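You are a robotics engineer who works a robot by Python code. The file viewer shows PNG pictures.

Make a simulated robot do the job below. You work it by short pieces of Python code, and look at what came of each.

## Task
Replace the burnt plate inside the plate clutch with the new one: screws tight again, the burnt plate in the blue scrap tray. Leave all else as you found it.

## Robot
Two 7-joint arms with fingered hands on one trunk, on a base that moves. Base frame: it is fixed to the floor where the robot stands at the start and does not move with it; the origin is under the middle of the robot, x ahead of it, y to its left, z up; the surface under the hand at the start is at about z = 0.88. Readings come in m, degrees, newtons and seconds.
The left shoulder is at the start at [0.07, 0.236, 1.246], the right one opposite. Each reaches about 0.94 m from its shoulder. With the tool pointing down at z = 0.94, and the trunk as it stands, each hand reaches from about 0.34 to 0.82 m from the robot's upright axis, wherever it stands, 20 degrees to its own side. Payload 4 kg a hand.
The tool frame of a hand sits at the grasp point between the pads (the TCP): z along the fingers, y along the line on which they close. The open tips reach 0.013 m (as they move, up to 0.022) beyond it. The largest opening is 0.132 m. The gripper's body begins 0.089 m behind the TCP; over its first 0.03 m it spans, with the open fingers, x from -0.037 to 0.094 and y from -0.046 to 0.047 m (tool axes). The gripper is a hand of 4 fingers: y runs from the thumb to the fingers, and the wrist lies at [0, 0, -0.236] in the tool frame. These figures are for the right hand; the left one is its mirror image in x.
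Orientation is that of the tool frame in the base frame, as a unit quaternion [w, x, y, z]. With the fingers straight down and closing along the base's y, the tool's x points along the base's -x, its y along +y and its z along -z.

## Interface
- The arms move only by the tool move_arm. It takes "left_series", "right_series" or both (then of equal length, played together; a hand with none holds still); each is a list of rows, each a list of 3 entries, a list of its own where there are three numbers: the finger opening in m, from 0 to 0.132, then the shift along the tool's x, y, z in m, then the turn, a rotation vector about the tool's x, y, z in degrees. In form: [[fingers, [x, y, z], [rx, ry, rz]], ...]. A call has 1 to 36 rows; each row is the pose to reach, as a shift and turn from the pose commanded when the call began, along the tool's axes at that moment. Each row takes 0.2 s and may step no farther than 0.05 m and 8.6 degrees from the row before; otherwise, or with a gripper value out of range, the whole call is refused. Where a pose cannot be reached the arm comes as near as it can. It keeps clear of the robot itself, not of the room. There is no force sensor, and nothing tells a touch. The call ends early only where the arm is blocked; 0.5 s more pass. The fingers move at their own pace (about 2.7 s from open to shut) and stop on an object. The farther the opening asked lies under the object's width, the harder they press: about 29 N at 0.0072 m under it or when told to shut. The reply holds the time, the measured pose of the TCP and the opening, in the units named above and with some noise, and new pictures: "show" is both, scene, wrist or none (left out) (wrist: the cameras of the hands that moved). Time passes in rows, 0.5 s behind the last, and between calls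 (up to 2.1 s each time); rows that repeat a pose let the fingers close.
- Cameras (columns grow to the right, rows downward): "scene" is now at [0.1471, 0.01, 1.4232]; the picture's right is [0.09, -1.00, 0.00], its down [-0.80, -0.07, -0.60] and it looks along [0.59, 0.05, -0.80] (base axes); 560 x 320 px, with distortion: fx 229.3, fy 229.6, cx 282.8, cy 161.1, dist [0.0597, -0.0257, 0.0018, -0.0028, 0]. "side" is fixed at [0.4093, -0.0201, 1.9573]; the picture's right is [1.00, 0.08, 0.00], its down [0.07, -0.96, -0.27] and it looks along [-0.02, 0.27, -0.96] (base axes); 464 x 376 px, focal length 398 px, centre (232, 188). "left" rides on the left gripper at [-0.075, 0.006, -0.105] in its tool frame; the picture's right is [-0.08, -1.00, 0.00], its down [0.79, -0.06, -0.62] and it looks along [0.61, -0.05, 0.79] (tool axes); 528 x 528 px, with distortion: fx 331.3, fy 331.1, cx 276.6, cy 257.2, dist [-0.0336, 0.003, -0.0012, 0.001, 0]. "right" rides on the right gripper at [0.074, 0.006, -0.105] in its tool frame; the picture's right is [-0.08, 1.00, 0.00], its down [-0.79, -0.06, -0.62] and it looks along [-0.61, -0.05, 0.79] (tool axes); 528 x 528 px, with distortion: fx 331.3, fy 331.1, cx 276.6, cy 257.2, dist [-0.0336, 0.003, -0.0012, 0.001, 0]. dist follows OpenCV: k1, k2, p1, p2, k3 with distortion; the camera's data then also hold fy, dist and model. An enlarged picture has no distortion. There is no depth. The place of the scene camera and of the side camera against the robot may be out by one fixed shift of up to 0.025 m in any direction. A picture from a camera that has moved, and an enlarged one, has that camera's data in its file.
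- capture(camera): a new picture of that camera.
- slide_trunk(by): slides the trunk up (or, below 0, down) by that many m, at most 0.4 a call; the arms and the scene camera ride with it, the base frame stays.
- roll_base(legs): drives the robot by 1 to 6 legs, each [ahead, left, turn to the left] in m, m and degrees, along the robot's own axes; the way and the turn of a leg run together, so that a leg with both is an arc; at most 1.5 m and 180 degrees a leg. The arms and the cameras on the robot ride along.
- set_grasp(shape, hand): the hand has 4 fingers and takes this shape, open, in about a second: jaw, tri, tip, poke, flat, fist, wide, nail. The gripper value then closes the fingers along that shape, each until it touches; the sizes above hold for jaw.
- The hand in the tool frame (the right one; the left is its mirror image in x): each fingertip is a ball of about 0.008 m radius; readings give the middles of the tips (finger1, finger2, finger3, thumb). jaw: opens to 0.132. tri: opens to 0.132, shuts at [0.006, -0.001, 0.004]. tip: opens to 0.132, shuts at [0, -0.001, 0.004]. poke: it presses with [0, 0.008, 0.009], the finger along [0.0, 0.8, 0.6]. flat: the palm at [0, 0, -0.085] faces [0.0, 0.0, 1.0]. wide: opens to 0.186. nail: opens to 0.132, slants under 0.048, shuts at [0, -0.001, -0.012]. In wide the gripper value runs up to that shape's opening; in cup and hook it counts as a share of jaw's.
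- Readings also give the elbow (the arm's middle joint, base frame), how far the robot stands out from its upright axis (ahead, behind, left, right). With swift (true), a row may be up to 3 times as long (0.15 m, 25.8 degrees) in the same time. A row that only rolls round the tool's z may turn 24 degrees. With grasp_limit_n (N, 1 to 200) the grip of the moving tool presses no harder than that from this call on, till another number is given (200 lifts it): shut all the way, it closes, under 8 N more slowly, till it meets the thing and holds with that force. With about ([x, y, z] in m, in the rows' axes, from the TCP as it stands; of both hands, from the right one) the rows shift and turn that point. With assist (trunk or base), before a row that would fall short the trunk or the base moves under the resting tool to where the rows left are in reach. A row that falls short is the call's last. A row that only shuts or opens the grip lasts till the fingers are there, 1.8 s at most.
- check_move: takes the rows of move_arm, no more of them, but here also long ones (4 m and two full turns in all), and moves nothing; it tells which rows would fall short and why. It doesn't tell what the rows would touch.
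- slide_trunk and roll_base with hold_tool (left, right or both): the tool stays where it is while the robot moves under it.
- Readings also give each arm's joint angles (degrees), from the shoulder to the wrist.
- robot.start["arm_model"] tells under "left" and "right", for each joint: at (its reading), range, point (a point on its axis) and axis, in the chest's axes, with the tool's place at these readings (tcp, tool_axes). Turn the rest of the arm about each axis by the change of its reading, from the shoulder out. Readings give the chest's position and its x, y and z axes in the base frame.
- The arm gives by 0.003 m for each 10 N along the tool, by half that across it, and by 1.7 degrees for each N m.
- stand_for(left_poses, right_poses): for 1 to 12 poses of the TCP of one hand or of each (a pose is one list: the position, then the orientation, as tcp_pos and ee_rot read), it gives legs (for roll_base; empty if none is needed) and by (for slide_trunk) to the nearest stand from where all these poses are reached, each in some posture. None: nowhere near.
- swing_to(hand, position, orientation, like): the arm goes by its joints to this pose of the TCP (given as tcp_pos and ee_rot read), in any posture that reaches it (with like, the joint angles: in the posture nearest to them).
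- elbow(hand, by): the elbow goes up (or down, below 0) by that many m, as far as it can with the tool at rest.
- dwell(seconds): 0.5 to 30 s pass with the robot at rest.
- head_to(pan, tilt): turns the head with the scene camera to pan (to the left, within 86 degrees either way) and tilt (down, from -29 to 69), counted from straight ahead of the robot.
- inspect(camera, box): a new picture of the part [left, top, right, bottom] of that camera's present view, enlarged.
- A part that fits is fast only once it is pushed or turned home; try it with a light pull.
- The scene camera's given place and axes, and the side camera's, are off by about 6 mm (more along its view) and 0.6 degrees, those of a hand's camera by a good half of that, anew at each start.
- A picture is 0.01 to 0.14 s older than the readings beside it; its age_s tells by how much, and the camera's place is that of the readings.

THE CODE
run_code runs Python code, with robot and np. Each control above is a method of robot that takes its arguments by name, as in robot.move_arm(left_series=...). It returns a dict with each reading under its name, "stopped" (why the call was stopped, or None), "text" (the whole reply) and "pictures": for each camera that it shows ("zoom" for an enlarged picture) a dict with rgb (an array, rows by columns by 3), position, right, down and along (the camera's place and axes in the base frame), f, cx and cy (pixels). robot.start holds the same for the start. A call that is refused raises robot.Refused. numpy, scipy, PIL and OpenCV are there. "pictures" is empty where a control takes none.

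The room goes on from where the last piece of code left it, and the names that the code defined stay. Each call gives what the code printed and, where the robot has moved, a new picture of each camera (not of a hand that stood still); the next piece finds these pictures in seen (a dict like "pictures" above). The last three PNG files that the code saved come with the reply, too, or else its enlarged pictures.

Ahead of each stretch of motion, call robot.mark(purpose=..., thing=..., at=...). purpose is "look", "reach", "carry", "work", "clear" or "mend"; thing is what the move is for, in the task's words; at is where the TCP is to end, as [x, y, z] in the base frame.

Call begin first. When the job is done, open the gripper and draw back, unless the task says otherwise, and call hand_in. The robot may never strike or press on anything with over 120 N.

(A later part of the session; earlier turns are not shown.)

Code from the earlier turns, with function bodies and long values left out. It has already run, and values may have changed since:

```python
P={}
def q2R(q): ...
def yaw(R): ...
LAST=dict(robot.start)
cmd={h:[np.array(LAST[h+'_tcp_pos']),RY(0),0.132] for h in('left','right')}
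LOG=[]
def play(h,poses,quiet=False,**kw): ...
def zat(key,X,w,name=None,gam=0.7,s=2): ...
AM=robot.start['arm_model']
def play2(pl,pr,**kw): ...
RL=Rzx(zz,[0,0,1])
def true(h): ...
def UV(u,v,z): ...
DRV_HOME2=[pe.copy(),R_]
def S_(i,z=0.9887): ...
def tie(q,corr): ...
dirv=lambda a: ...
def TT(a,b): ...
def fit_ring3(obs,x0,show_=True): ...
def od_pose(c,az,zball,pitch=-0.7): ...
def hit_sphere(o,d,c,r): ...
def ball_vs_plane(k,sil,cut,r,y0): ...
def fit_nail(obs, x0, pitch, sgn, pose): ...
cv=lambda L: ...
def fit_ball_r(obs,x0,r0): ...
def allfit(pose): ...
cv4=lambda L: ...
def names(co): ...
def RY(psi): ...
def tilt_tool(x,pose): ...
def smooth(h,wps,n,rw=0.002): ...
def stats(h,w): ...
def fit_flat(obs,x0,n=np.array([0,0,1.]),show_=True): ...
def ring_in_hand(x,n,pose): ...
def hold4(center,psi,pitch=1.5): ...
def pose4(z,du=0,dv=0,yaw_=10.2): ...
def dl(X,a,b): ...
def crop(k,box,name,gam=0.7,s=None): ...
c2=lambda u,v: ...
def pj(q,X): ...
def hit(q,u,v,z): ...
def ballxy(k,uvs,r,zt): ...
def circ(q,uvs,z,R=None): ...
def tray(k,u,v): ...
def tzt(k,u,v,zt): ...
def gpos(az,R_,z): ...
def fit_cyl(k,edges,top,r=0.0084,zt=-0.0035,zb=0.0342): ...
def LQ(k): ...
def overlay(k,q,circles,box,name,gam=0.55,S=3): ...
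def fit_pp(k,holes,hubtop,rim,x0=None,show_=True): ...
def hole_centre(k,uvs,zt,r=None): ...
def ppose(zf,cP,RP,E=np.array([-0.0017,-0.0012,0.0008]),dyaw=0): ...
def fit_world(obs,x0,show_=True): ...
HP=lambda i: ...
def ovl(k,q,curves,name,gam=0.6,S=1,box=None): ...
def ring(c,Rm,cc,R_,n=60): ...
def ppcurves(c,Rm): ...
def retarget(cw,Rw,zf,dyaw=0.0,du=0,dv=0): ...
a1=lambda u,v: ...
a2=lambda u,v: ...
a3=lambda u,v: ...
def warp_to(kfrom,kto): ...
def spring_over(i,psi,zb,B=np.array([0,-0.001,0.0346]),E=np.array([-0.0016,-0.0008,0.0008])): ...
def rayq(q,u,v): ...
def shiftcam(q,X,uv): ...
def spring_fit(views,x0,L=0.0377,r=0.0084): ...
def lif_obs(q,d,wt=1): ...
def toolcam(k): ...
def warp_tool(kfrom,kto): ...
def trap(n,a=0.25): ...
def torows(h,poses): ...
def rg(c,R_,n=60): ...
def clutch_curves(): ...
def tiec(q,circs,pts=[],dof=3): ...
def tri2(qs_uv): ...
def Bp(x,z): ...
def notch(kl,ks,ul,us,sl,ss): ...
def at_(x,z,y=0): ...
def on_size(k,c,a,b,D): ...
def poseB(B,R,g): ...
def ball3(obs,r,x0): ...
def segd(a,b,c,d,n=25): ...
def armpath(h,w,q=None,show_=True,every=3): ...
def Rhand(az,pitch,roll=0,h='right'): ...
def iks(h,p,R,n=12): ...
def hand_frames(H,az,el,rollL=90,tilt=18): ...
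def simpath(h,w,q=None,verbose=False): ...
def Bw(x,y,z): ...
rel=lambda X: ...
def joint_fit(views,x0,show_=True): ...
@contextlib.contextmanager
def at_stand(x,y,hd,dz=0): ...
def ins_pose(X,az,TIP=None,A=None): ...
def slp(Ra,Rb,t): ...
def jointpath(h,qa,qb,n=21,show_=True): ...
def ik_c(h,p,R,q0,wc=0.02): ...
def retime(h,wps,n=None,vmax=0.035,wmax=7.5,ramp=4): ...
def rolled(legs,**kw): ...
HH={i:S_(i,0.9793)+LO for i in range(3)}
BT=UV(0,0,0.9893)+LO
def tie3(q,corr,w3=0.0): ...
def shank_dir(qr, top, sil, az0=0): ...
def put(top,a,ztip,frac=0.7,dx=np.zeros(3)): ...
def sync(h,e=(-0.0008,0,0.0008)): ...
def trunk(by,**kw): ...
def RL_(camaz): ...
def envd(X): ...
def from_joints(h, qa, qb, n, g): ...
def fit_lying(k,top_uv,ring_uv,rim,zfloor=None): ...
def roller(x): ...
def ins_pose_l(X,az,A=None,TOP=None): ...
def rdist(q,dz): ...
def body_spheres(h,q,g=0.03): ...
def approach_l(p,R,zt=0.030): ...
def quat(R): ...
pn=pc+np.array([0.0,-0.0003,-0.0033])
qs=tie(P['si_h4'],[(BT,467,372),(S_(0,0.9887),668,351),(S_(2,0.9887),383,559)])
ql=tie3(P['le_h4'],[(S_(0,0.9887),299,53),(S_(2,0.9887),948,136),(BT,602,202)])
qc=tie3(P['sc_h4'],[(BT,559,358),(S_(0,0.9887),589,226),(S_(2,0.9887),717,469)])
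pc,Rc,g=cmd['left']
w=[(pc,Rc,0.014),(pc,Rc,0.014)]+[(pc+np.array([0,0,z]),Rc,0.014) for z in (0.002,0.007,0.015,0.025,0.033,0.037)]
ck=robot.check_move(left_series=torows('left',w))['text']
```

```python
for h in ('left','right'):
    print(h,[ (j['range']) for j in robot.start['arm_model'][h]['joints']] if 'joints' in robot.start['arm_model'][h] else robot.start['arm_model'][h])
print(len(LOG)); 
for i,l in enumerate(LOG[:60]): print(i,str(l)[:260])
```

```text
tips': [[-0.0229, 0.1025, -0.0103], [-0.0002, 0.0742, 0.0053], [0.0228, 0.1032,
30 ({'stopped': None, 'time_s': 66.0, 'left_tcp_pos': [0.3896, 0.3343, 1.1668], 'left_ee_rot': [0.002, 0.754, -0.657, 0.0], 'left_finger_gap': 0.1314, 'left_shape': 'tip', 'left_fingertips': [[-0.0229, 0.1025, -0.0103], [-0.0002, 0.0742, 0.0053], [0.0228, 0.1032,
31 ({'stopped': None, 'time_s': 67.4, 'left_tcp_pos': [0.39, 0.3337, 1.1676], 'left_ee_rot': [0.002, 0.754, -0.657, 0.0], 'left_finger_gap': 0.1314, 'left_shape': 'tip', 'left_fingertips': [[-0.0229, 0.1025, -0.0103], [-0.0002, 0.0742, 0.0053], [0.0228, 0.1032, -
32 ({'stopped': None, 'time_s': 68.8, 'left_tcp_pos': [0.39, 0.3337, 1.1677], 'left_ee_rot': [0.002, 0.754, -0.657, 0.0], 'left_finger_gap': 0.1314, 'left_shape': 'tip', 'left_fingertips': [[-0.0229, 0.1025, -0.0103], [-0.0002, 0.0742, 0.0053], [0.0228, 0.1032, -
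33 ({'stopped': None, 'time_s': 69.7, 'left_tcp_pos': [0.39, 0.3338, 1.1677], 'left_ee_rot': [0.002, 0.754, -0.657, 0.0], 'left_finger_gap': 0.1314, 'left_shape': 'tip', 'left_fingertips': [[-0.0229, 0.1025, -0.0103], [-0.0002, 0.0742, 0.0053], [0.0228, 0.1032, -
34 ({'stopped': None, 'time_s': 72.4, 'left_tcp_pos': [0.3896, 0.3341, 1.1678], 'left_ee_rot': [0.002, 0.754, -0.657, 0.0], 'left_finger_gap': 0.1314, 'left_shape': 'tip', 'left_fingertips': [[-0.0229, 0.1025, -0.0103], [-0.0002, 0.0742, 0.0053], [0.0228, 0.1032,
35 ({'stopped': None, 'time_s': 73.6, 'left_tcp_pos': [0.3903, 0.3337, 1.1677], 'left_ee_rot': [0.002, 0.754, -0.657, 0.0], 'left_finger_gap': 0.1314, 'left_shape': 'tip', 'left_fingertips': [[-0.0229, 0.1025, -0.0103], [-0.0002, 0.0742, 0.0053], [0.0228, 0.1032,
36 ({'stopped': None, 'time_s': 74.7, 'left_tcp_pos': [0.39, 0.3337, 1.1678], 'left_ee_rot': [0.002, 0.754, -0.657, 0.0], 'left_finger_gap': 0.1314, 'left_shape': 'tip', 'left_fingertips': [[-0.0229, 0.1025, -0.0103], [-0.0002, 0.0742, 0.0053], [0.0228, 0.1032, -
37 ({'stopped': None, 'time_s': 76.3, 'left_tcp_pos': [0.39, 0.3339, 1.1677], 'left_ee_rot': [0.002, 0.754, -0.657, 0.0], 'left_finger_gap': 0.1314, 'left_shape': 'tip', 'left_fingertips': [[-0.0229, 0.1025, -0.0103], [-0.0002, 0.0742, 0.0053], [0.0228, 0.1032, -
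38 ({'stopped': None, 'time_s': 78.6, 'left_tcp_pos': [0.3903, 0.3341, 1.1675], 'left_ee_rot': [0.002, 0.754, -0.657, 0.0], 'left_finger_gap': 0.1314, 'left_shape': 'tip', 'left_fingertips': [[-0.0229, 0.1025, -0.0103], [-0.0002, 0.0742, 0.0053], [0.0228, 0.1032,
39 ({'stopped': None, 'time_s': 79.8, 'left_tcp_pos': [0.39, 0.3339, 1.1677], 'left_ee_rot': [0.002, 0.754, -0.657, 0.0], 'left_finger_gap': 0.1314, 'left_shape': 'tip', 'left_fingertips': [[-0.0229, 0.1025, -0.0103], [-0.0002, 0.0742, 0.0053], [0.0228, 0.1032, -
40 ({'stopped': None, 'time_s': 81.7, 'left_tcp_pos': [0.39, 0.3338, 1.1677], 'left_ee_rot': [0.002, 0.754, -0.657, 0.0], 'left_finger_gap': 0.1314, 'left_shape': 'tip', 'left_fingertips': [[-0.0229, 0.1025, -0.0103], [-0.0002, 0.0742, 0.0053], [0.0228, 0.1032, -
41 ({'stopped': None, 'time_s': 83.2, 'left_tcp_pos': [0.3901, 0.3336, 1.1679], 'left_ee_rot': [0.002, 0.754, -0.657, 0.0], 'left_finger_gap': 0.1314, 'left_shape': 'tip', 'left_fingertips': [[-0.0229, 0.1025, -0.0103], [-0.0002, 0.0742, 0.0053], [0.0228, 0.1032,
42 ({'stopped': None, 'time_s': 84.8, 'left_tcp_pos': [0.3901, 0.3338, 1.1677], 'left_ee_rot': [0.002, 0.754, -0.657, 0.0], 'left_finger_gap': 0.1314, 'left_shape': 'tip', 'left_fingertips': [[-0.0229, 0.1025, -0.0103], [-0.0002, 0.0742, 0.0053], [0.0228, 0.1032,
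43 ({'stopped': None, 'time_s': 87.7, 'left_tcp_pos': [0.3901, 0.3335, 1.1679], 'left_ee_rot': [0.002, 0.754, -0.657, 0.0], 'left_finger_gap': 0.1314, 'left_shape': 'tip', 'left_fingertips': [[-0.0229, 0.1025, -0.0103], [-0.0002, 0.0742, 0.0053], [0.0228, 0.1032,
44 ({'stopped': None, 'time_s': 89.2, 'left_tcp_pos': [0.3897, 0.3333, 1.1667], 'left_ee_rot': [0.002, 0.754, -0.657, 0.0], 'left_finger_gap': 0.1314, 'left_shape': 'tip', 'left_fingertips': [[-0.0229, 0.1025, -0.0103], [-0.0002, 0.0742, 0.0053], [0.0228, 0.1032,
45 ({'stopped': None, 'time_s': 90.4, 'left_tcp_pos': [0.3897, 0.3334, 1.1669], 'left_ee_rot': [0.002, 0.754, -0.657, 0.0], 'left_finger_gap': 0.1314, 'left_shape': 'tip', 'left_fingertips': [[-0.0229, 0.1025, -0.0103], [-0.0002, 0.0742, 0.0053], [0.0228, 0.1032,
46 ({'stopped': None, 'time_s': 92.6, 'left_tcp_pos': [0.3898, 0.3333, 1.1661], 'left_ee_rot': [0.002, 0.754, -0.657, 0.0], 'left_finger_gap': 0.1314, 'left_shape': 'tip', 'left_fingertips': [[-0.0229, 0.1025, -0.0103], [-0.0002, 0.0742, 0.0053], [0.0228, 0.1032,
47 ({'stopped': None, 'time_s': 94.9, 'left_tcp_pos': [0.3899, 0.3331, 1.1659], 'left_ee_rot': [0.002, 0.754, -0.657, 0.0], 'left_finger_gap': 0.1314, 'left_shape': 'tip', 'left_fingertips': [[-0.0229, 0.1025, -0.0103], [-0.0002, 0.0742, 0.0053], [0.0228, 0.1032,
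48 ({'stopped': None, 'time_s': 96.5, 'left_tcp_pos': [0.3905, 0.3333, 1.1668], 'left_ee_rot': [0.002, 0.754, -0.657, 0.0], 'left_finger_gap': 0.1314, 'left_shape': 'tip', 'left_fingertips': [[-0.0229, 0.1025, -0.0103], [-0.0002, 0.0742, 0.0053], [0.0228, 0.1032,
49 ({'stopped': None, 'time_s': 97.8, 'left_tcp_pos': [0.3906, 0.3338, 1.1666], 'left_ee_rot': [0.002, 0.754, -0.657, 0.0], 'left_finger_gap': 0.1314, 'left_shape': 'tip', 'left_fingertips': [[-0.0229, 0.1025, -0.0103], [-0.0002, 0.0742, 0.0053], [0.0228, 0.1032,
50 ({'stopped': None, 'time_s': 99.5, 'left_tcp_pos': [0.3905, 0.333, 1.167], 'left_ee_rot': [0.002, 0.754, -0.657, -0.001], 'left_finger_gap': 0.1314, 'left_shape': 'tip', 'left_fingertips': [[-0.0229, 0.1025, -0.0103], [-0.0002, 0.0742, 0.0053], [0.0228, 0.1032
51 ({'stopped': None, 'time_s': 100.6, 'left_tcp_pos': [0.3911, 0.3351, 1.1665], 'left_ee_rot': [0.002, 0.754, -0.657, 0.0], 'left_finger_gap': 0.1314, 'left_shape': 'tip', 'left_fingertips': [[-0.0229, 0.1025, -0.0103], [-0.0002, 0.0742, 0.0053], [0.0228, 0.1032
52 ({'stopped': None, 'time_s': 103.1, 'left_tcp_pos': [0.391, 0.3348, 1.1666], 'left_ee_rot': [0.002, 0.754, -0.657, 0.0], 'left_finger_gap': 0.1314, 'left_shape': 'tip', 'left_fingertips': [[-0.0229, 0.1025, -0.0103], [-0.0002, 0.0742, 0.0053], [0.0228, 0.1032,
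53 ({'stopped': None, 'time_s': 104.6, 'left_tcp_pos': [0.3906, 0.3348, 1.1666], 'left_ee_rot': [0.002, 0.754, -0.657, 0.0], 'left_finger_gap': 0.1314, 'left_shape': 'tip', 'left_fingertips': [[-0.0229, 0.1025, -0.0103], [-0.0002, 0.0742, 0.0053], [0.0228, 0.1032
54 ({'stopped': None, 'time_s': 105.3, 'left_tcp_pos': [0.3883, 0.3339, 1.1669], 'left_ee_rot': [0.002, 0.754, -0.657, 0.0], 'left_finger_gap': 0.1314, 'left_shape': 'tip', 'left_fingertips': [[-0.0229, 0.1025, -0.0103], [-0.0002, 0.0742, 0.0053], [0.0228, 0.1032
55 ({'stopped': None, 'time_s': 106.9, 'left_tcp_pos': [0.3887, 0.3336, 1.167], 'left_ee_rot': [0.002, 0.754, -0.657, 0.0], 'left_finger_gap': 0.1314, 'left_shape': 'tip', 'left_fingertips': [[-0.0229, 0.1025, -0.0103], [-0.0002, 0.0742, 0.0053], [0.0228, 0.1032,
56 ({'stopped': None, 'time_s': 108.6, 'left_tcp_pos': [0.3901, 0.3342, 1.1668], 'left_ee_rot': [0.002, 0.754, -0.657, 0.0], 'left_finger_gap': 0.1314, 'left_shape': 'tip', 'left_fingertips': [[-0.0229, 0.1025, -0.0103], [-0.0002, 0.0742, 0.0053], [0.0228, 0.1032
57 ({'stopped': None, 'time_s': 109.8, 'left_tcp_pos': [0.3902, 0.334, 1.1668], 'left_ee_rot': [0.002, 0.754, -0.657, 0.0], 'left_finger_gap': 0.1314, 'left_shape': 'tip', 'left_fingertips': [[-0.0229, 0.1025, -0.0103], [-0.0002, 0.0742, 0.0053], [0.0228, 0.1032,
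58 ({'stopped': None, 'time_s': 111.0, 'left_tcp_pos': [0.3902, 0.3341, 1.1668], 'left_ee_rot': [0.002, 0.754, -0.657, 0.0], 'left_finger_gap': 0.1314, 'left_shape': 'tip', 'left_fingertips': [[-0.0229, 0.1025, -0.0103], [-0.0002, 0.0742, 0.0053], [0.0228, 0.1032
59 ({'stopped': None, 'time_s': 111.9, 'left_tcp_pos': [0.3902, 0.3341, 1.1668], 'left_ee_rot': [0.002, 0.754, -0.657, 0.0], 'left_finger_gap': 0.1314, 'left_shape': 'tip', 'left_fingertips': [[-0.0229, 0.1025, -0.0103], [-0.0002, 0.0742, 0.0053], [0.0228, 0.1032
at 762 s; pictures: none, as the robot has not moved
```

```python
print(AM['right']['range'],AM['left']['range'])
for i,(l,c) in enumerate(LOG[:75]):
    pr=np.array(l['right_tcp_pos']); 
    print(i,l['time_s'],'R',pr,round(yaw(q2R(l['right_ee_rot'])),1),'cmd',c['right'][0].round(4),l['right_finger_gap'],np.round(l['right_joint angles']).astype(int).tolist(),'| L',np.round(l['left_tcp_pos'],3),l['left_finger_gap'])
```

```text
218 0.158  1.14  ] 0.0361 [143, -14, -113, 87, -52, 53, 98] | L [0.39  0.334 1.168] 0.1314
18 39.7 R [0.4195 0.1575 1.1551] 9.8 cmd [0.4218 0.158  1.154 ] 0.036 [144, -14, -113, 86, -53, 55, 97] | L [0.39  0.334 1.168] 0.1314
19 41.1 R [0.4663 0.1416 1.1431] 9.8 cmd [0.4683 0.1429 1.1423] 0.036 [142, -14, -119, 81, -52, 56, 91] | L [0.39  0.334 1.167] 0.1314
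20 43.7 R [0.4662 0.1423 1.1362] 9.6 cmd [0.4679 0.1444 1.134 ] 0.036 [140, -14, -118, 80, -55, 54, 90] | L [0.39  0.334 1.168] 0.1314
21 45.8 R [0.4668 0.1432 1.1528] 9.8 cmd [0.4679 0.1444 1.152 ] 0.036 [140, -14, -116, 78, -59, 55, 87] | L [0.39  0.333 1.167] 0.1314
22 47.6 R [0.4652 0.1434 1.1376] 9.6 cmd [0.4667 0.1437 1.1296] 0.0361 [138, -14, -115, 80, -59, 52, 88] | L [0.39  0.334 1.167] 0.1314
23 48.7 R [0.4647 0.1423 1.1376] 9.5 cmd [0.4667 0.1437 1.1296] 0.0356 [138, -14, -115, 79, -59, 52, 88] | L [0.389 0.334 1.167] 0.1314
24 49.9 R [0.4648 0.1423 1.1381] 9.5 cmd [0.4667 0.1437 1.1296] 0.0356 [138, -14, -115, 79, -59, 52, 88] | L [0.389 0.334 1.167] 0.1314
25 51.1 R [0.4648 0.1423 1.1381] 9.5 cmd [0.4667 0.1437 1.1299] 0.0356 [138, -14, -115, 79, -59, 52, 88] | L [0.389 0.334 1.167] 0.1314
26 52.6 R [0.4652 0.1414 1.1401] 9.8 cmd [0.4667 0.1437 1.1368] 0.0358 [139, -14, -115, 79, -59, 53, 88] | L [0.39  0.335 1.167] 0.1314
27 58.0 R [0.4293 0.1117 1.1431] 9.8 cmd [0.4308 0.1134 1.1438] 0.0357 [140, -6, -110, 92, -61, 48, 92] | L [0.39  0.335 1.167] 0.1314
28 62.1 R [0.4307 0.1133 1.157 ] 9.8 cmd [0.4317 0.1138 1.155 ] 0.0357 [141, -6, -110, 90, -61, 50, 91] | L [0.39  0.335 1.167] 0.1314
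29 64.4 R [ 0.42   -0.0887  1.1104] 9.8 cmd [ 0.4201 -0.0885  1.1091] 0.0357 [142, 24, -118, 121, -62, 38, 86] | L [0.39  0.335 1.167] 0.1314
30 66.0 R [ 0.4176 -0.0904  1.0403] 9.8 cmd [ 0.4193 -0.0885  1.0395] 0.0357 [135, 22, -121, 124, -57, 27, 89] | L [0.39  0.334 1.167] 0.1314
31 67.4 R [ 0.417  -0.0891  1.0401] 9.8 cmd [ 0.4193 -0.0885  1.0395] 0.0602 [135, 22, -121, 124, -57, 28, 89] | L [0.39  0.334 1.168] 0.1314
32 68.8 R [ 0.417  -0.0902  1.1386] 9.9 cmd [ 0.4193 -0.0885  1.1375] 0.0603 [146, 24, -117, 120, -62, 42, 84] | L [0.39  0.334 1.168] 0.1314
33 69.7 R [ 0.4169 -0.0902  1.1381] 9.8 cmd [ 0.4193 -0.0885  1.1375] 0.1297 [146, 24, -117, 120, -62, 42, 84] | L [0.39  0.334 1.168] 0.1314
34 72.4 R [0.439  0.1336 1.0121] 70.2 cmd [0.4406 0.135  1.0117] 0.0331 [132, -15, -122, 93, -44, 38, 42] | L [0.39  0.334 1.168] 0.1314
35 73.6 R [0.4382 0.1356 0.9952] 70.0 cmd [0.4399 0.1365 0.9942] 0.0344 [128, -14, -120, 92, -48, 35, 40] | L [0.39  0.334 1.168] 0.1314
36 74.7 R [0.4376 0.1332 0.9957] 70.0 cmd [0.4399 0.1365 0.9942] 0.027 [128, -15, -120, 92, -48, 35, 40] | L [0.39  0.334 1.168] 0.1314
37 76.3 R [0.4386 0.1355 1.0101] 70.0 cmd [0.4399 0.1365 1.0102] 0.0217 [129, -14, -119, 92, -49, 36, 40] | L [0.39  0.334 1.168] 0.1314
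38 78.6 R [ 0.417  -0.0139  1.1434] 24.8 cmd [ 0.4193 -0.0135  1.1425] 0.0695 [141, 14, -110, 112, -64, 43, 75] | L [0.39  0.334 1.168] 0.1314
39 79.8 R [ 0.4167 -0.0139  1.1435] 24.8 cmd [ 0.4193 -0.0135  1.1425] 0.1318 [141, 14, -110, 112, -64, 43, 75] | L [0.39  0.334 1.168] 0.1314
40 81.7 R [ 0.4167 -0.0899  1.1379] 10.2 cmd [ 0.4193 -0.0885  1.1375] 0.0706 [142, 25, -113, 119, -67, 41, 83] | L [0.39  0.334 1.168] 0.1314
41 83.2 R [ 0.4166 -0.0878  1.0385] 10.2 cmd [ 0.4192 -0.088   1.0395] 0.0587 [131, 24, -117, 124, -62, 26, 88] | L [0.39  0.334 1.168] 0.1314
42 84.8 R [ 0.4166 -0.0878  1.0388] 10.2 cmd [ 0.4192 -0.088   1.0395] 0.0363 [131, 24, -117, 124, -62, 26, 88] | L [0.39  0.334 1.168] 0.1314
43 87.7 R [0.4287 0.1086 1.15  ] 10.2 cmd [0.431  0.1124 1.1495] 0.0352 [138, -5, -107, 91, -66, 48, 89] | L [0.39  0.334 1.168] 0.1314
44 89.2 R [0.4295 0.116  1.1387] 10.0 cmd [0.431 0.117 1.132] 0.0356 [137, -7, -107, 90, -65, 46, 90] | L [0.39  0.333 1.167] 0.1314
45 90.4 R [0.4287 0.1169 1.1399] 9.9 cmd [0.431 0.117 1.132] 0.0356 [137, -6, -107, 90, -65, 46, 90] | L [0.39  0.333 1.167] 0.1314
46 92.6 R [0.4286 0.1163 1.156 ] 10.0 cmd [0.431  0.117  1.1562] 0.0356 [138, -6, -107, 89, -67, 48, 88] | L [0.39  0.333 1.166] 0.1314
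47 94.9 R [ 0.4142 -0.0871  1.1088] 10.1 cmd [ 0.4164 -0.0857  1.1095] 0.0356 [139, 25, -113, 122, -66, 36, 85] | L [0.39  0.333 1.166] 0.1314
48 96.5 R [ 0.4181 -0.0892  1.042 ] 10.0 cmd [ 0.4188 -0.0857  1.0406] 0.0356 [131, 24, -117, 124, -62, 27, 87] | L [0.39  0.333 1.167] 0.1314
49 97.8 R [ 0.419  -0.0867  1.0418] 10.1 cmd [ 0.4188 -0.0857  1.0406] 0.0599 [131, 24, -117, 124, -62, 26, 88] | L [0.391 0.334 1.167] 0.1314
50 99.5 R [ 0.4231 -0.0124  1.1394] 24.7 cmd [ 0.4238 -0.0107  1.1406] 0.0865 [140, 13, -110, 111, -64, 43, 74] | L [0.39  0.333 1.167] 0.1314
51 100.6 R [ 0.4217 -0.0125  1.139 ] 24.7 cmd [ 0.4238 -0.0107  1.1406] 0.132 [140, 13, -110, 111, -64, 43, 74] | L [0.391 0.335 1.166] 0.1314
52 103.1 R [0.4395 0.1351 1.0124] 70.0 cmd [0.4404 0.1375 1.0102] 0.0366 [128, -13, -118, 92, -50, 35, 39] | L [0.391 0.335 1.167] 0.1314
53 104.6 R [0.4394 0.1376 0.994 ] 70.2 cmd [0.4418 0.1376 0.9912] 0.0389 [126, -14, -119, 92, -50, 34, 39] | L [0.391 0.335 1.167] 0.1314
54 105.3 R [0.4398 0.1371 0.995 ] 70.2 cmd [0.4418 0.1376 0.9912] 0.0356 [126, -14, -119, 92, -50, 34, 39] | L [0.388 0.334 1.167] 0.1314
55 106.9 R [0.4391 0.1352 0.9942] 69.7 cmd [0.4418 0.1376 0.9938] 0.029 [126, -14, -119, 92, -50, 34, 39] | L [0.389 0.334 1.167] 0.1314
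56 108.6 R [0.4395 0.1383 1.0083] 70.0 cmd [0.4418 0.1376 1.0088] 0.0185 [128, -14, -118, 92, -51, 35, 39] | L [0.39  0.334 1.167] 0.1314
57 109.8 R [0.4405 0.1364 1.0006] 70.0 cmd [0.4418 0.1376 1.0013] 0.0208 [127, -14, -119, 92, -49, 35, 39] | L [0.39  0.334 1.167] 0.1314
58 111.0 R [0.441  0.1368 1.0153] 70.0 cmd [0.4418 0.1376 1.0158] 0.0455 [129, -14, -118, 92, -50, 36, 39] | L [0.39  0.334 1.167] 0.1314
59 111.9 R [0.4411 0.1369 1.0153] 70.0 cmd [0.4418 0.1376 1.0158] 0.1314 [129, -14, -118, 92, -50, 36, 39] | L [0.39  0.334 1.167] 0.1314
60 114.8 R [0.4411 0.1369 1.0153] 70.0 cmd [0.4418 0.1376 1.0158] 0.0379 [129, -14, -118, 92, -50, 36, 39] | L [0.39  0.334 1.167] 0.1314
61 117.1 R [ 0.5429 -0.0155  1.129 ] 117.9 cmd [ 0.545 -0.015  1.128] 0.0843 [142, 1, -134, 89, -48, 52, -30] | L [0.39  0.334 1.167] 0.1314
62 120.3 R [ 0.5433 -0.016   1.1288] 117.9 cmd [ 0.545 -0.015  1.128] 0.1321 [149, 22, -141, 107, -54, 45, -26] | L [0.39  0.334 1.167] 0.1314
63 121.2 R [ 0.543  -0.0162  1.1287] 117.9 cmd [ 0.545 -0.015  1.128] 0.1321 [149, 22, -141, 107, -54, 45, -26] | L [0.391 0.333 1.166] 0.1312
64 123.2 R [ 0.5429 -0.016   1.1288] 117.9 cmd [ 0.545 -0.015  1.128] 0.1321 [149, 22, -141, 107, -54, 45, -26] | L [0.359 0.386 1.228] 0.1098
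65 124.1 R [ 0.543  -0.016   1.1287] 117.9 cmd [ 0.545 -0.015  1.128] 0.1321 [149, 22, -141, 107, -54, 45, -26] | L [0.359 0.386 1.228] 0.1094
66 127.4 R [0.4456 0.137  1.0093] 100.0 cmd [0.4478 0.1378 1.0072] 0.0735 [125, 9, -119, 107, -58, 27, 15] | L [0.358 0.386 1.228] 0.1094
67 128.5 R [0.4471 0.1376 0.9811] 100.0 cmd [0.449  0.1387 0.9808] 0.0738 [122, 8, -120, 107, -57, 24, 15] | L [0.358 0.386 1.228] 0.1094
68 130.6 R [0.4471 0.1376 0.9814] 100.0 cmd [0.449  0.1387 0.9808] 0.0509 [122, 8, -120, 107, -57, 24, 15] | L [0.358 0.386 1.228] 0.1094
69 131.1 R [0.447  0.1376 0.9814] 100.0 cmd [0.449  0.1387 0.9808] 0.0509 [122, 8, -120, 107, -57, 24, 15] | L [0.358 0.386 1.228] 0.1094
70 132.2 R [0.4466 0.137  0.9936] 100.0 cmd [0.449  0.1387 0.9928] 0.0511 [124, 8, -120, 107, -57, 25, 15] | L [0.358 0.386 1.228] 0.1094
71 135.1 R [0.448  0.1398 0.986 ] 100.0 cmd [0.45   0.1389 0.9828] 0.0489 [122, 8, -120, 106, -57, 24, 15] | L [0.358 0.386 1.228] 0.1094
72 136.0 R [0.4475 0.1399 0.9902] 100.0 cmd [0.45   0.1389 0.9888] 0.0457 [123, 8, -120, 106, -57, 24, 15] | L [0.358 0.386 1.229] 0.1094
73 137.7 R [0.4479 0.1386 0.9852] 100.0 cmd [0.45   0.1389 0.9848] 0.0665 [122, 8, -120, 106, -57, 24, 15] | L [0.358 0.386 1.229] 0.1094
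74 139.2 R [0.4405 0.1329 1.0177] 69.8 cmd [0.4413 0.1337 1.0165] 0.078 [123, 11, -114, 108, -63, 26, 45] | L [0.358 0.386 1.228] 0.1094
at 762 s; pictures: none, as the robot has not moved
```

```python
print(AM['right']['range'],AM['left']['range'])
for i,(l,c) in enumerate(LOG[:19]):
    pr=np.array(l['right_tcp_pos']); 
    print(i,l['time_s'],'R',pr,round(yaw(q2R(l['right_ee_rot'])),1),c['right'][0].round(4),l['right_finger_gap'],np.round(l['right_joint angles']).astype(int).tolist(),'| L',np.round(l['left_tcp_pos'],4),l['left_finger_gap'],l['left_shape'])
print(LAST['right_joint angles'],LAST['right_tcp_pos'],cmd['right'])
zat('sc_d1',np.array([0.418,-0.091,1.03]),110,'a.png')
zat('le_d1',np.array([0.418,-0.091,1.0]),150,'b.png')
robot.capture(camera='right'); zat('ri_d1',np.array([0.418,-0.091,1.07]),400,'c.png')
```

```text
[[-66.0, 170.0], [-23.0, 147.0], [-147.0, 147.0], [2.0, 144.0], [-84.0, 84.0], [-115.0, 115.0], [-172.0, 172.0]] [[-66.0, 170.0], [-23.0, 147.0], [-147.0, 147.0], [2.0, 144.0], [-84.0, 84.0], [-115.0, 115.0], [-172.0, 172.0]]
0 2.6 R [ 0.4192 -0.092   1.1399] 9.8 [ 0.4215 -0.091   1.137 ] 0.0665 [141, 26, -112, 119, -70, 40, 82] | L [0.4997 0.4045 1.2068] 0.1319 jaw
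1 4.0 R [ 0.4196 -0.0921  1.0403] 9.8 [ 0.4203 -0.0912  1.04  ] 0.06 [131, 25, -116, 124, -63, 26, 87] | L [0.4999 0.4046 1.2068] 0.1319 jaw
2 5.5 R [ 0.4198 -0.092   1.0404] 9.8 [ 0.4203 -0.0912  1.04  ] 0.0356 [130, 25, -116, 124, -63, 26, 87] | L [0.4998 0.4047 1.2067] 0.1319 jaw
3 8.6 R [0.425  0.156  1.1613] 9.9 [0.4267 0.1577 1.162 ] 0.035 [140, -14, -107, 81, -68, 52, 88] | L [0.4999 0.4045 1.2068] 0.1319 jaw
4 9.7 R [0.4241 0.1575 1.1428] 9.8 [0.4251 0.1584 1.1421] 0.035 [137, -13, -106, 83, -67, 48, 90] | L [0.4999 0.4049 1.2067] 0.1319 jaw
5 10.7 R [0.4234 0.1576 1.1355] 9.8 [0.424  0.1575 1.1342] 0.035 [136, -13, -106, 84, -66, 47, 90] | L [0.4997 0.4049 1.2069] 0.1319 jaw
6 11.6 R [0.4218 0.1567 1.1365] 10.2 [0.424  0.1575 1.1307] 0.0354 [136, -13, -106, 84, -66, 47, 90] | L [0.4993 0.4048 1.2068] 0.1319 jaw
7 18.7 R [0.422  0.1572 1.1534] 10.0 [0.424  0.1575 1.1542] 0.0357 [138, -13, -106, 82, -68, 50, 89] | L [0.5    0.4051 1.2068] 0.1319 jaw
8 19.6 R [0.4219 0.1571 1.1534] 10.0 [0.424  0.1575 1.1542] 0.0357 [138, -13, -106, 82, -68, 50, 89] | L [0.4999 0.405  1.2068] 0.132 tip
9 24.2 R [ 0.4987 -0.0011  1.2088] -60.1 [0.5  0.   1.21] 0.0356 [144, 4, -118, 86, -71, 55, 138] | L [0.465 0.057 1.187] 0.0239 tip
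10 25.5 R [ 0.4986 -0.0011  1.2087] -60.1 [0.5  0.   1.21] 0.0356 [144, 4, -118, 87, -71, 55, 138] | L [0.4734 0.0385 1.1602] 0.0 tip
11 27.1 R [ 0.4987 -0.001   1.2088] -60.1 [0.5  0.   1.21] 0.0356 [144, 4, -118, 87, -71, 55, 138] | L [0.4802 0.0291 1.1596] 0.0 tip
12 31.4 R [0.4237 0.1577 1.1501] 9.8 [0.4244 0.159  1.1513] 0.0356 [144, -14, -114, 85, -52, 55, 98] | L [0.39   0.3331 1.1658] 0.1313 tip
13 32.5 R [0.4213 0.1554 1.1373] 9.8 [0.422  0.1571 1.1377] 0.0356 [143, -14, -113, 87, -52, 52, 99] | L [0.39   0.3332 1.1658] 0.1314 tip
14 33.6 R [0.4207 0.1565 1.1351] 9.3 [0.4218 0.158  1.1292] 0.0356 [142, -14, -113, 87, -52, 52, 99] | L [0.3883 0.3326 1.1678] 0.1314 tip
15 35.1 R [0.4217 0.1569 1.137 ] 9.6 [0.4218 0.158  1.1287] 0.0357 [143, -14, -113, 87, -52, 52, 99] | L [0.3883 0.3326 1.1679] 0.1314 tip
16 36.7 R [0.4219 0.159  1.1386] 9.6 [0.4218 0.158  1.1318] 0.0357 [143, -14, -113, 86, -52, 52, 98] | L [0.3885 0.3326 1.1678] 0.1314 tip
17 38.7 R [0.4203 0.1569 1.1407] 9.8 [0.4218 0.158  1.14  ] 0.0361 [143, -14, -113, 87, -52, 53, 98] | L [0.39   0.3344 1.1677] 0.1314 tip
18 39.7 R [0.4195 0.1575 1.1551] 9.8 [0.4218 0.158  1.154 ] 0.036 [144, -14, -113, 86, -53, 55, 97] | L [0.39   0.3343 1.1675] 0.1314 tip
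[139.8, 29.9, -127.6, 99.4, -75.0, 39.6, 68.6] [0.4157, -0.0851, 1.1673] [array([ 0.4188, -0.0857,  1.1656]), array([[-0.9848, -0.1736,  0.    ],
       [-0.1736,  0.9848,  0.    ],
       [ 0.    ,  0.    , -1.    ]]), 0.06]
at 762 s; pictures: a.png, b.png, c.png
```

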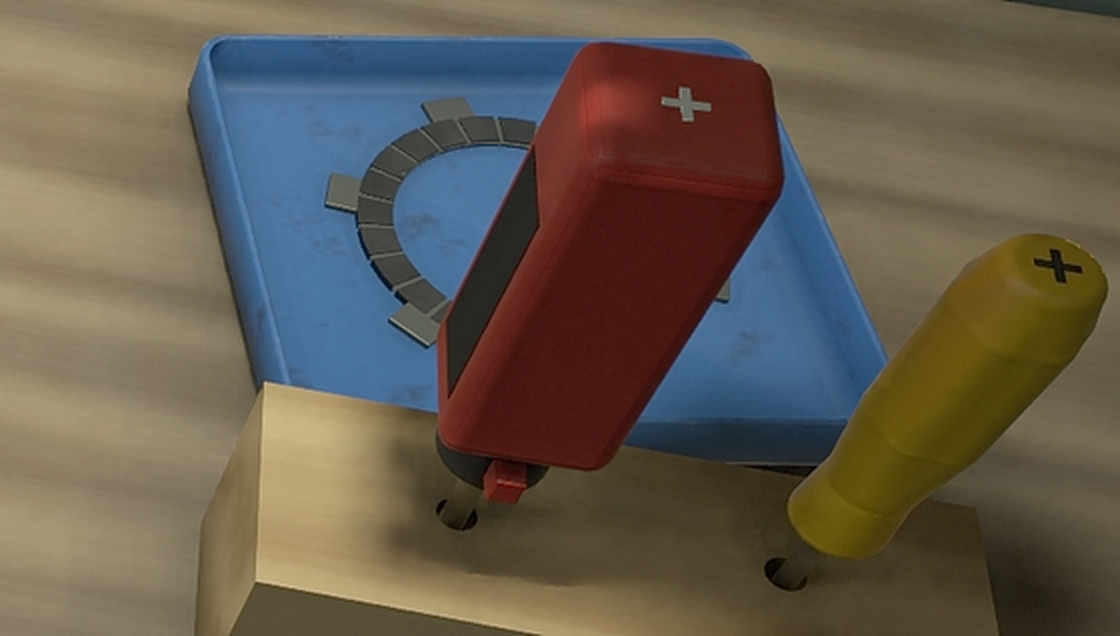

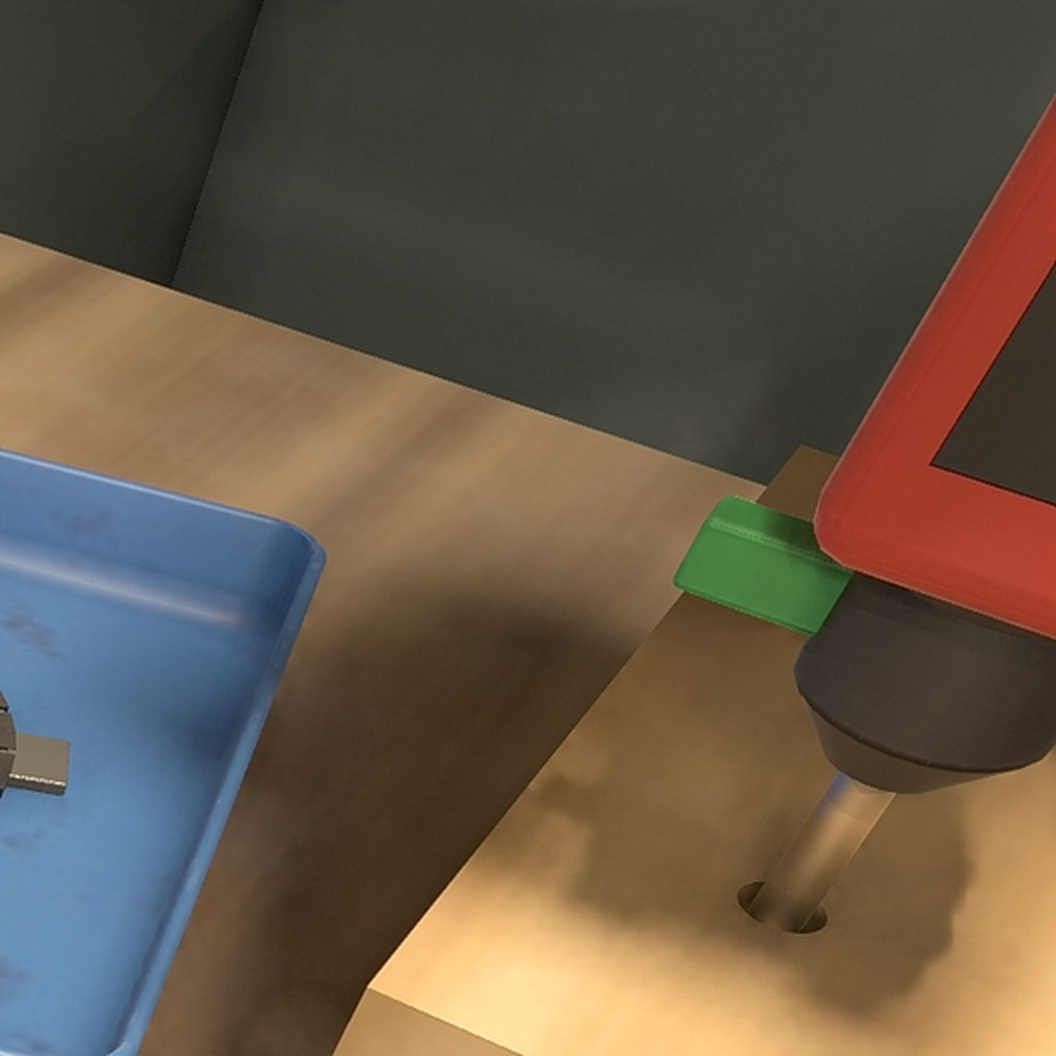

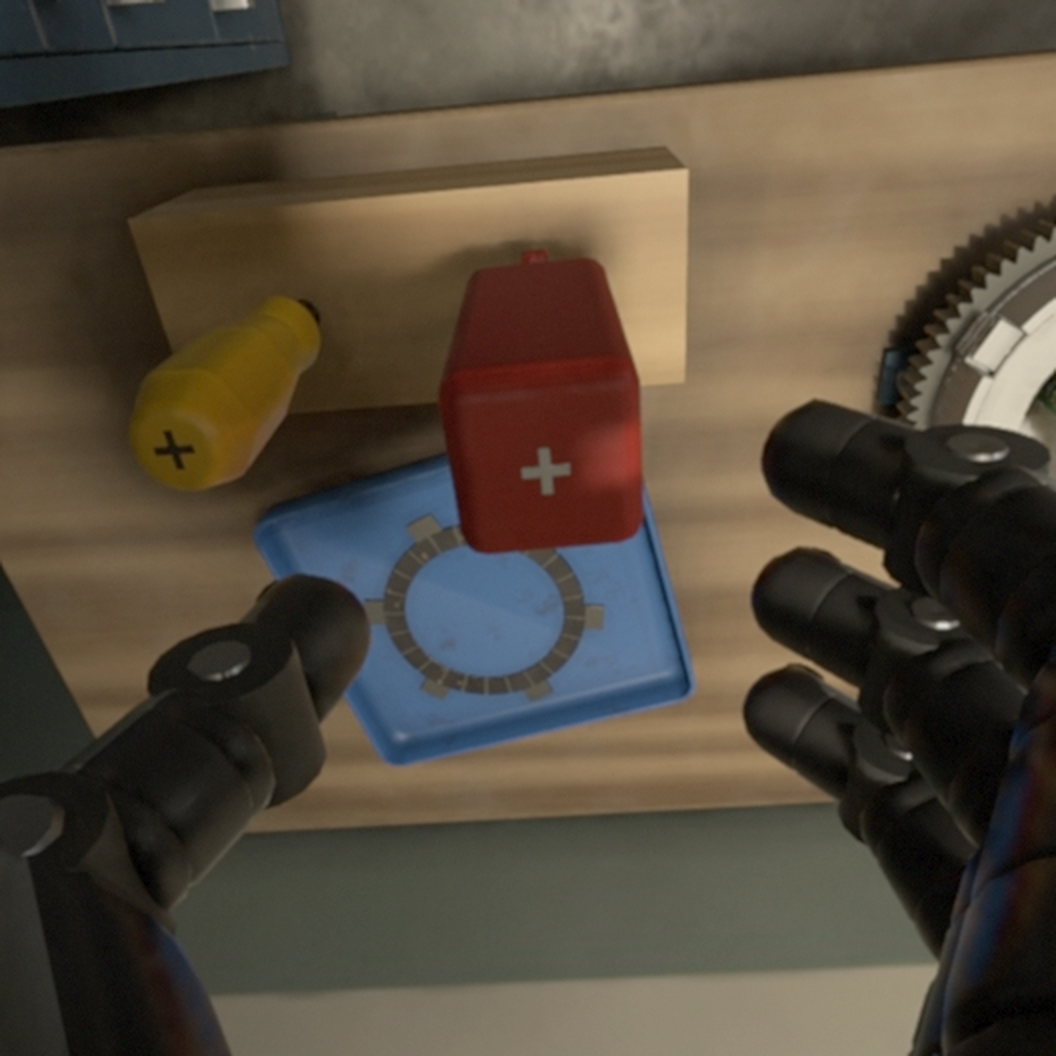

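```python
qd=P['sc_d1']; qr=P['ri_d1']
# tie the scene camera by the clutch (same shift as a moment ago)
zat('sc_t',UV(0,0,0.995),50,'a.png')
qt=tie3(P['sc_t'],[(S_(0,0.9887),588,224),(S_(2,0.9887),716,467),(BT,558,357)])
dsc=np.array(qt['position'])-np.array(P['sc_t']['position'])
qd2=dict(qd,position=np.array(qd['position'])+dsc)
print('hole',hit(qd2,457,514,0.9503),'yellow hole',hit(qd2,786,573,0.9503),'plus',hit(qd2,686,104,1.105))
print('right cam plus',hit(qr,546,471,1.105), tri2([(qd2,686,104),(qr,546,471)]))
print('corners',[hit(qr,u,v,1.103).round(4) for u,v in ((455,385),(630,375),(640,535),(465,548))])
print(true('right'))
qR=np.array(LAST['right_joint angles'])
for psi in (10,70,110,138):
    for X in (np.array([0.445,0.09,1.18]),S_(0,1.135),S_(1,1.135),S_(2,1.135)):
        q,e=ik_c('right',X,RY(psi),qR); print(psi,X.round(3),q.round(0),round(e,1))
```

```text
tie3 mm [-13.63   2.44 -12.75] [ 0.1 -0.6  0.8 -2.  -0.9  2.6 -0. ]
hole [ 0.4169 -0.0896  0.9503] yellow hole [ 0.4321 -0.1725  0.9503] plus [ 0.4124 -0.086   1.105 ]
right cam plus [ 0.4152 -0.0858  1.105 ] (array([ 0.4162, -0.0863,  1.1023]), [array([-2.2, -1.5]), array([-2.5, -1.5])])
corners [array([ 0.4   , -0.1052,  1.103 ]), array([ 0.3947, -0.0713,  1.103 ]), array([ 0.429 , -0.0638,  1.103 ]), array([ 0.436, -0.102,  1.103])]
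(array([ 0.4153, -0.0847,  1.165 ]), array([[-0.9846, -0.175 , -0.0001],
       [-0.175 ,  0.9846, -0.0004],
       [ 0.0002, -0.0004, -1.    ]]))
10 [0.445 0.09  1.18 ] [ 134.   -2. -136.   68.  -64.   58.   73.] 0.0
10 [0.467 0.141 1.135] [ 125.  -12. -142.   53.  -60.   62.   74.] 0.0
10 [0.423 0.156 1.135] [ 128.  -10. -134.   62.  -62.   56.   79.] 0.0
10 [0.431 0.111 1.135] [ 129.   -2. -131.   70.  -64.   50.   78.] 0.0
70 [0.445 0.09  1.18 ] [ 134.   -2. -137.   68.  -63.   58.   14.] 0.0
70 [0.467 0.141 1.135] [ 125.  -12. -142.   54.  -59.   62.   14.] 0.0
70 [0.423 0.156 1.135] [ 128.  -10. -134.   62.  -61.   56.   20.] 0.0
70 [0.431 0.111 1.135] [ 129.   -2. -132.   71.  -63.   51.   18.] 0.0
110 [0.445 0.09  1.18 ] [ 134.   -2. -137.   68.  -63.   58.  -26.] 0.0
110 [0.467 0.141 1.135] [ 126.  -12. -142.   54.  -59.   62.  -25.] 0.0
110 [0.423 0.156 1.135] [ 128.  -10. -134.   63.  -61.   56.  -20.] 0.0
110 [0.431 0.111 1.135] [ 130.   -2. -132.   71.  -63.   51.  -22.] 0.0
138 [0.445 0.09  1.18 ] [ 134.   -2. -137.   68.  -62.   58.  -54.] 0.0
138 [0.467 0.141 1.135] [ 126.  -12. -143.   54.  -58.   62.  -53.] 0.0
138 [0.423 0.156 1.135] [ 128.  -10. -135.   63.  -60.   56.  -47.] 0.0
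138 [0.431 0.111 1.135] [ 130.   -2. -132.   71.  -62.   51.  -49.] 0.0
at 762 s; pictures: a.png
```

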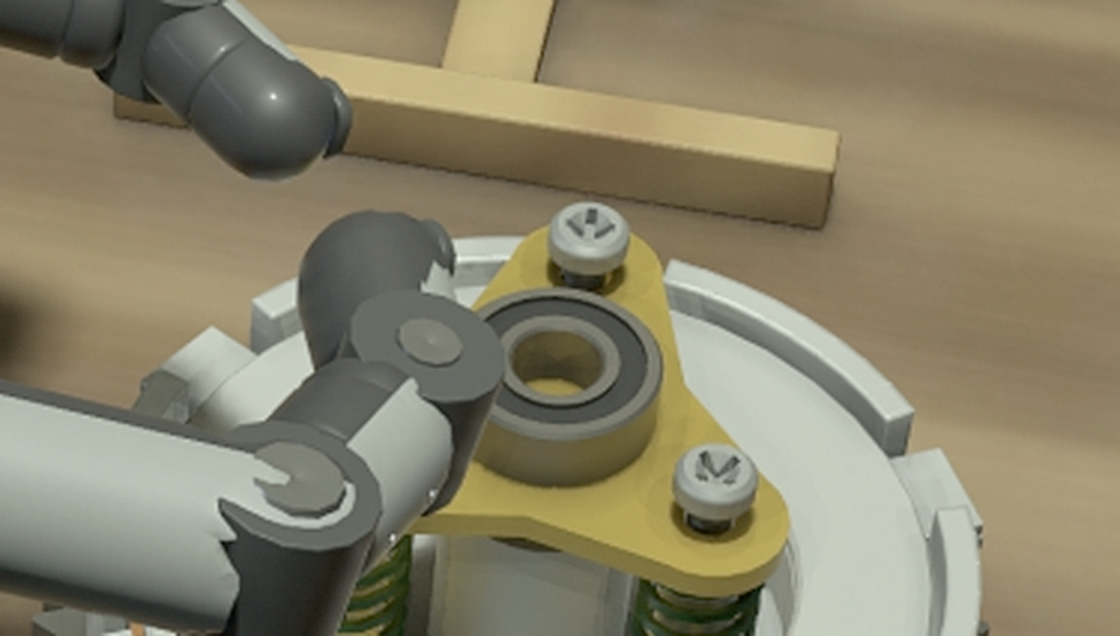

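```python
pG=np.array([0.419,-0.0872,1.0395]); PSI=132
pF=np.array([0.447,0.075,1.185])
seq=[(pG,RY(10),0.06),(pG+[0,0,0.085],RY(10),0.06),(np.array([0.43,-0.02,1.175]),RY(65),0.06),(pF,RY(PSI),0.06)]
for i in (2,0,1): seq+=[(S_(i,1.16),RY(PSI),0.06),(S_(i,1.125),RY(PSI),0.06),(S_(i,1.16),RY(PSI),0.06)]
print(robot.check_move(right_series=torows('right',seq))['text'])
pl,Rl,gl=cmd['left']
print(pl,Rl)
az=PSI-180
Rp=Rhand(az,12,0,'left')
pin=pF+np.array([0,0,-0.0505])-0.030*dirv(az)
def lp(d): return pin-d*dirv(az)-Rp@np.array([0,-0.001,-0.003])
seql=[(lp(0.02),Rp,0),(lp(-0.012),Rp,0),(lp(0.03),Rp,0)]
print(robot.check_move(left_series=torows('left',seql))['text'])
print(simpath('left',retime('left',seql[:1])))
print(simpath('right',retime('right',seq[:4])))
```

```text
every row is in reach
right fingertips at the last pose, as now bent (base frame): [[0.408, 0.115, 1.156], [0.393, 0.133, 1.156], [0.378, 0.15, 1.156], [0.451, 0.185, 1.158]]
[0.4296 0.1592 1.0259] [[-0.1345  0.6679  0.732 ]
 [ 0.1769  0.7431 -0.6454]
 [-0.975   0.0427 -0.218 ]]
every row is in reach
left fingertips at the last pose, as now bent (base frame): [[0.479, 0.186, 1.159], [0.412, 0.133, 1.137], [0.473, 0.192, 1.114], [0.387, 0.112, 1.137]]
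{'q': array([ 75.,  52., -84., 113., -11.,   2., 168.]), 'e': np.float64(0.0), 'dq': 3, 'marg': 4, 'elbow': array([-0.02,  0.51,  1.21]), 'cl': {'sheet': (np.float64(0.02), 0), 'clutch': (np.float64(0.05), 0)}}
{'q': array([ 140.,   -2., -146.,   75.,  -45.,   62.,  -37.]), 'e': np.float64(0.0), 'dq': 7, 'marg': 1, 'elbow': array([ 0.21, -0.15,  1.52]), 'cl': {'red': (np.float64(-0.023), 5), 'yel': (np.float64(-0.009), 5)}}
at 762 s; pictures: scene, side
```

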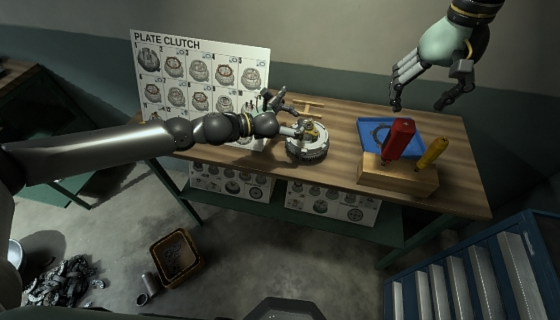

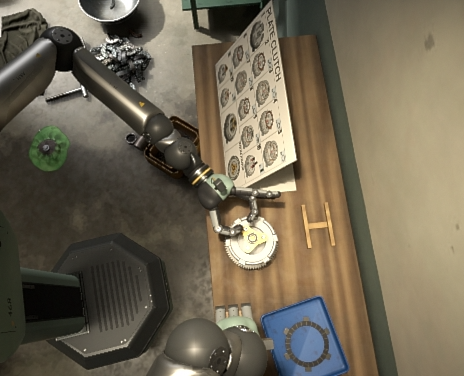

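```python
Rp=Rhand(az,12,20,'left')
def lp(d): return pin-d*dirv(az)-Rp@np.array([0,-0.001,-0.003])
wl=retime('left',[(cmd['left'][0]+np.array([-0.012,-0.004,0.045]),slp(cmd['left'][1],Rp,0.35),0.006),(lp(0.03),Rp,0.0)],n=9,ramp=3)
wr=retime('right',[(pG+np.array([0,0,0.075]),RY(10),0.06),(pG,RY(10),0.059)],n=9,ramp=3)
print(simpath('left',wl))
ck=robot.check_move(left_series=torows('left',wl),right_series=torows('right',wr))['text'];print(ck)
if ck.startswith('every row'):
    robot.mark(purpose='reach',thing='red screwdriver',at=[float(v) for v in pG])
    r=play2(wl,wr)
    zat('sc_d2',np.array([0.418,-0.091,1.03]),110,'a.png')
    zat('ri_d2',np.array([0.418,-0.091,1.04]),528,'b.png')
```

```text
{'q': array([ 77.,  53., -86., 115.,  -9.,   3., 149.]), 'e': np.float64(0.0), 'dq': 2, 'marg': 23, 'elbow': array([-0.02,  0.51,  1.22]), 'cl': {'sheet': (np.float64(0.02), 0), 'clutch': (np.float64(0.05), 0)}}
every row is in reach
left fingertips at the last pose, as now bent (base frame): [[0.473, 0.172, 1.192], [0.412, 0.131, 1.142], [0.479, 0.187, 1.149], [0.387, 0.113, 1.131]]
right fingertips at the last pose, as now bent (base frame): [[0.388, -0.053, 1.036], [0.41, -0.049, 1.036], [0.433, -0.045, 1.036], [0.424, -0.125, 1.039]]
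left t 764.5 pos [0.4067 0.1142 1.1345] yaw -52.9 err mm [-2.8616 -3.7839  0.2892] rot err [-0.03  0.24 -0.48] gap 0.0004 stopped None
   tips [[-0.0227, 0.0868, -0.0005], [0.0006, 0.0057, -0.01], [0.0229, 0.0871, -0.0007], [-0.0004, -0.0074, -0.0129]] j [76.6, 53.4, -86.3, 115.6, -9.8, 2.7, 148.9] chest [-0.1479, -0.0474, 1.2749]
right t 764.5 pos [ 0.4183 -0.0871  1.0413] yaw 10.0 err mm [-0.7  0.1  1.8] rot err [-0.01  0.11 -0.02] gap 0.0601 stopped None
   tips [[0.0224, 0.0379, 0.005], [0.0001, 0.0378, 0.0049], [-0.0227, 0.0381, 0.0049], [0.0002, -0.0404, 0.0028]] j [125.3, 34.2, -126.5, 104.9, -68.0, 23.8, 74.2] chest [-0.1479, -0.0474, 1.2749]
at 765 s; pictures: scene, right, left, side, a.png, b.png
```

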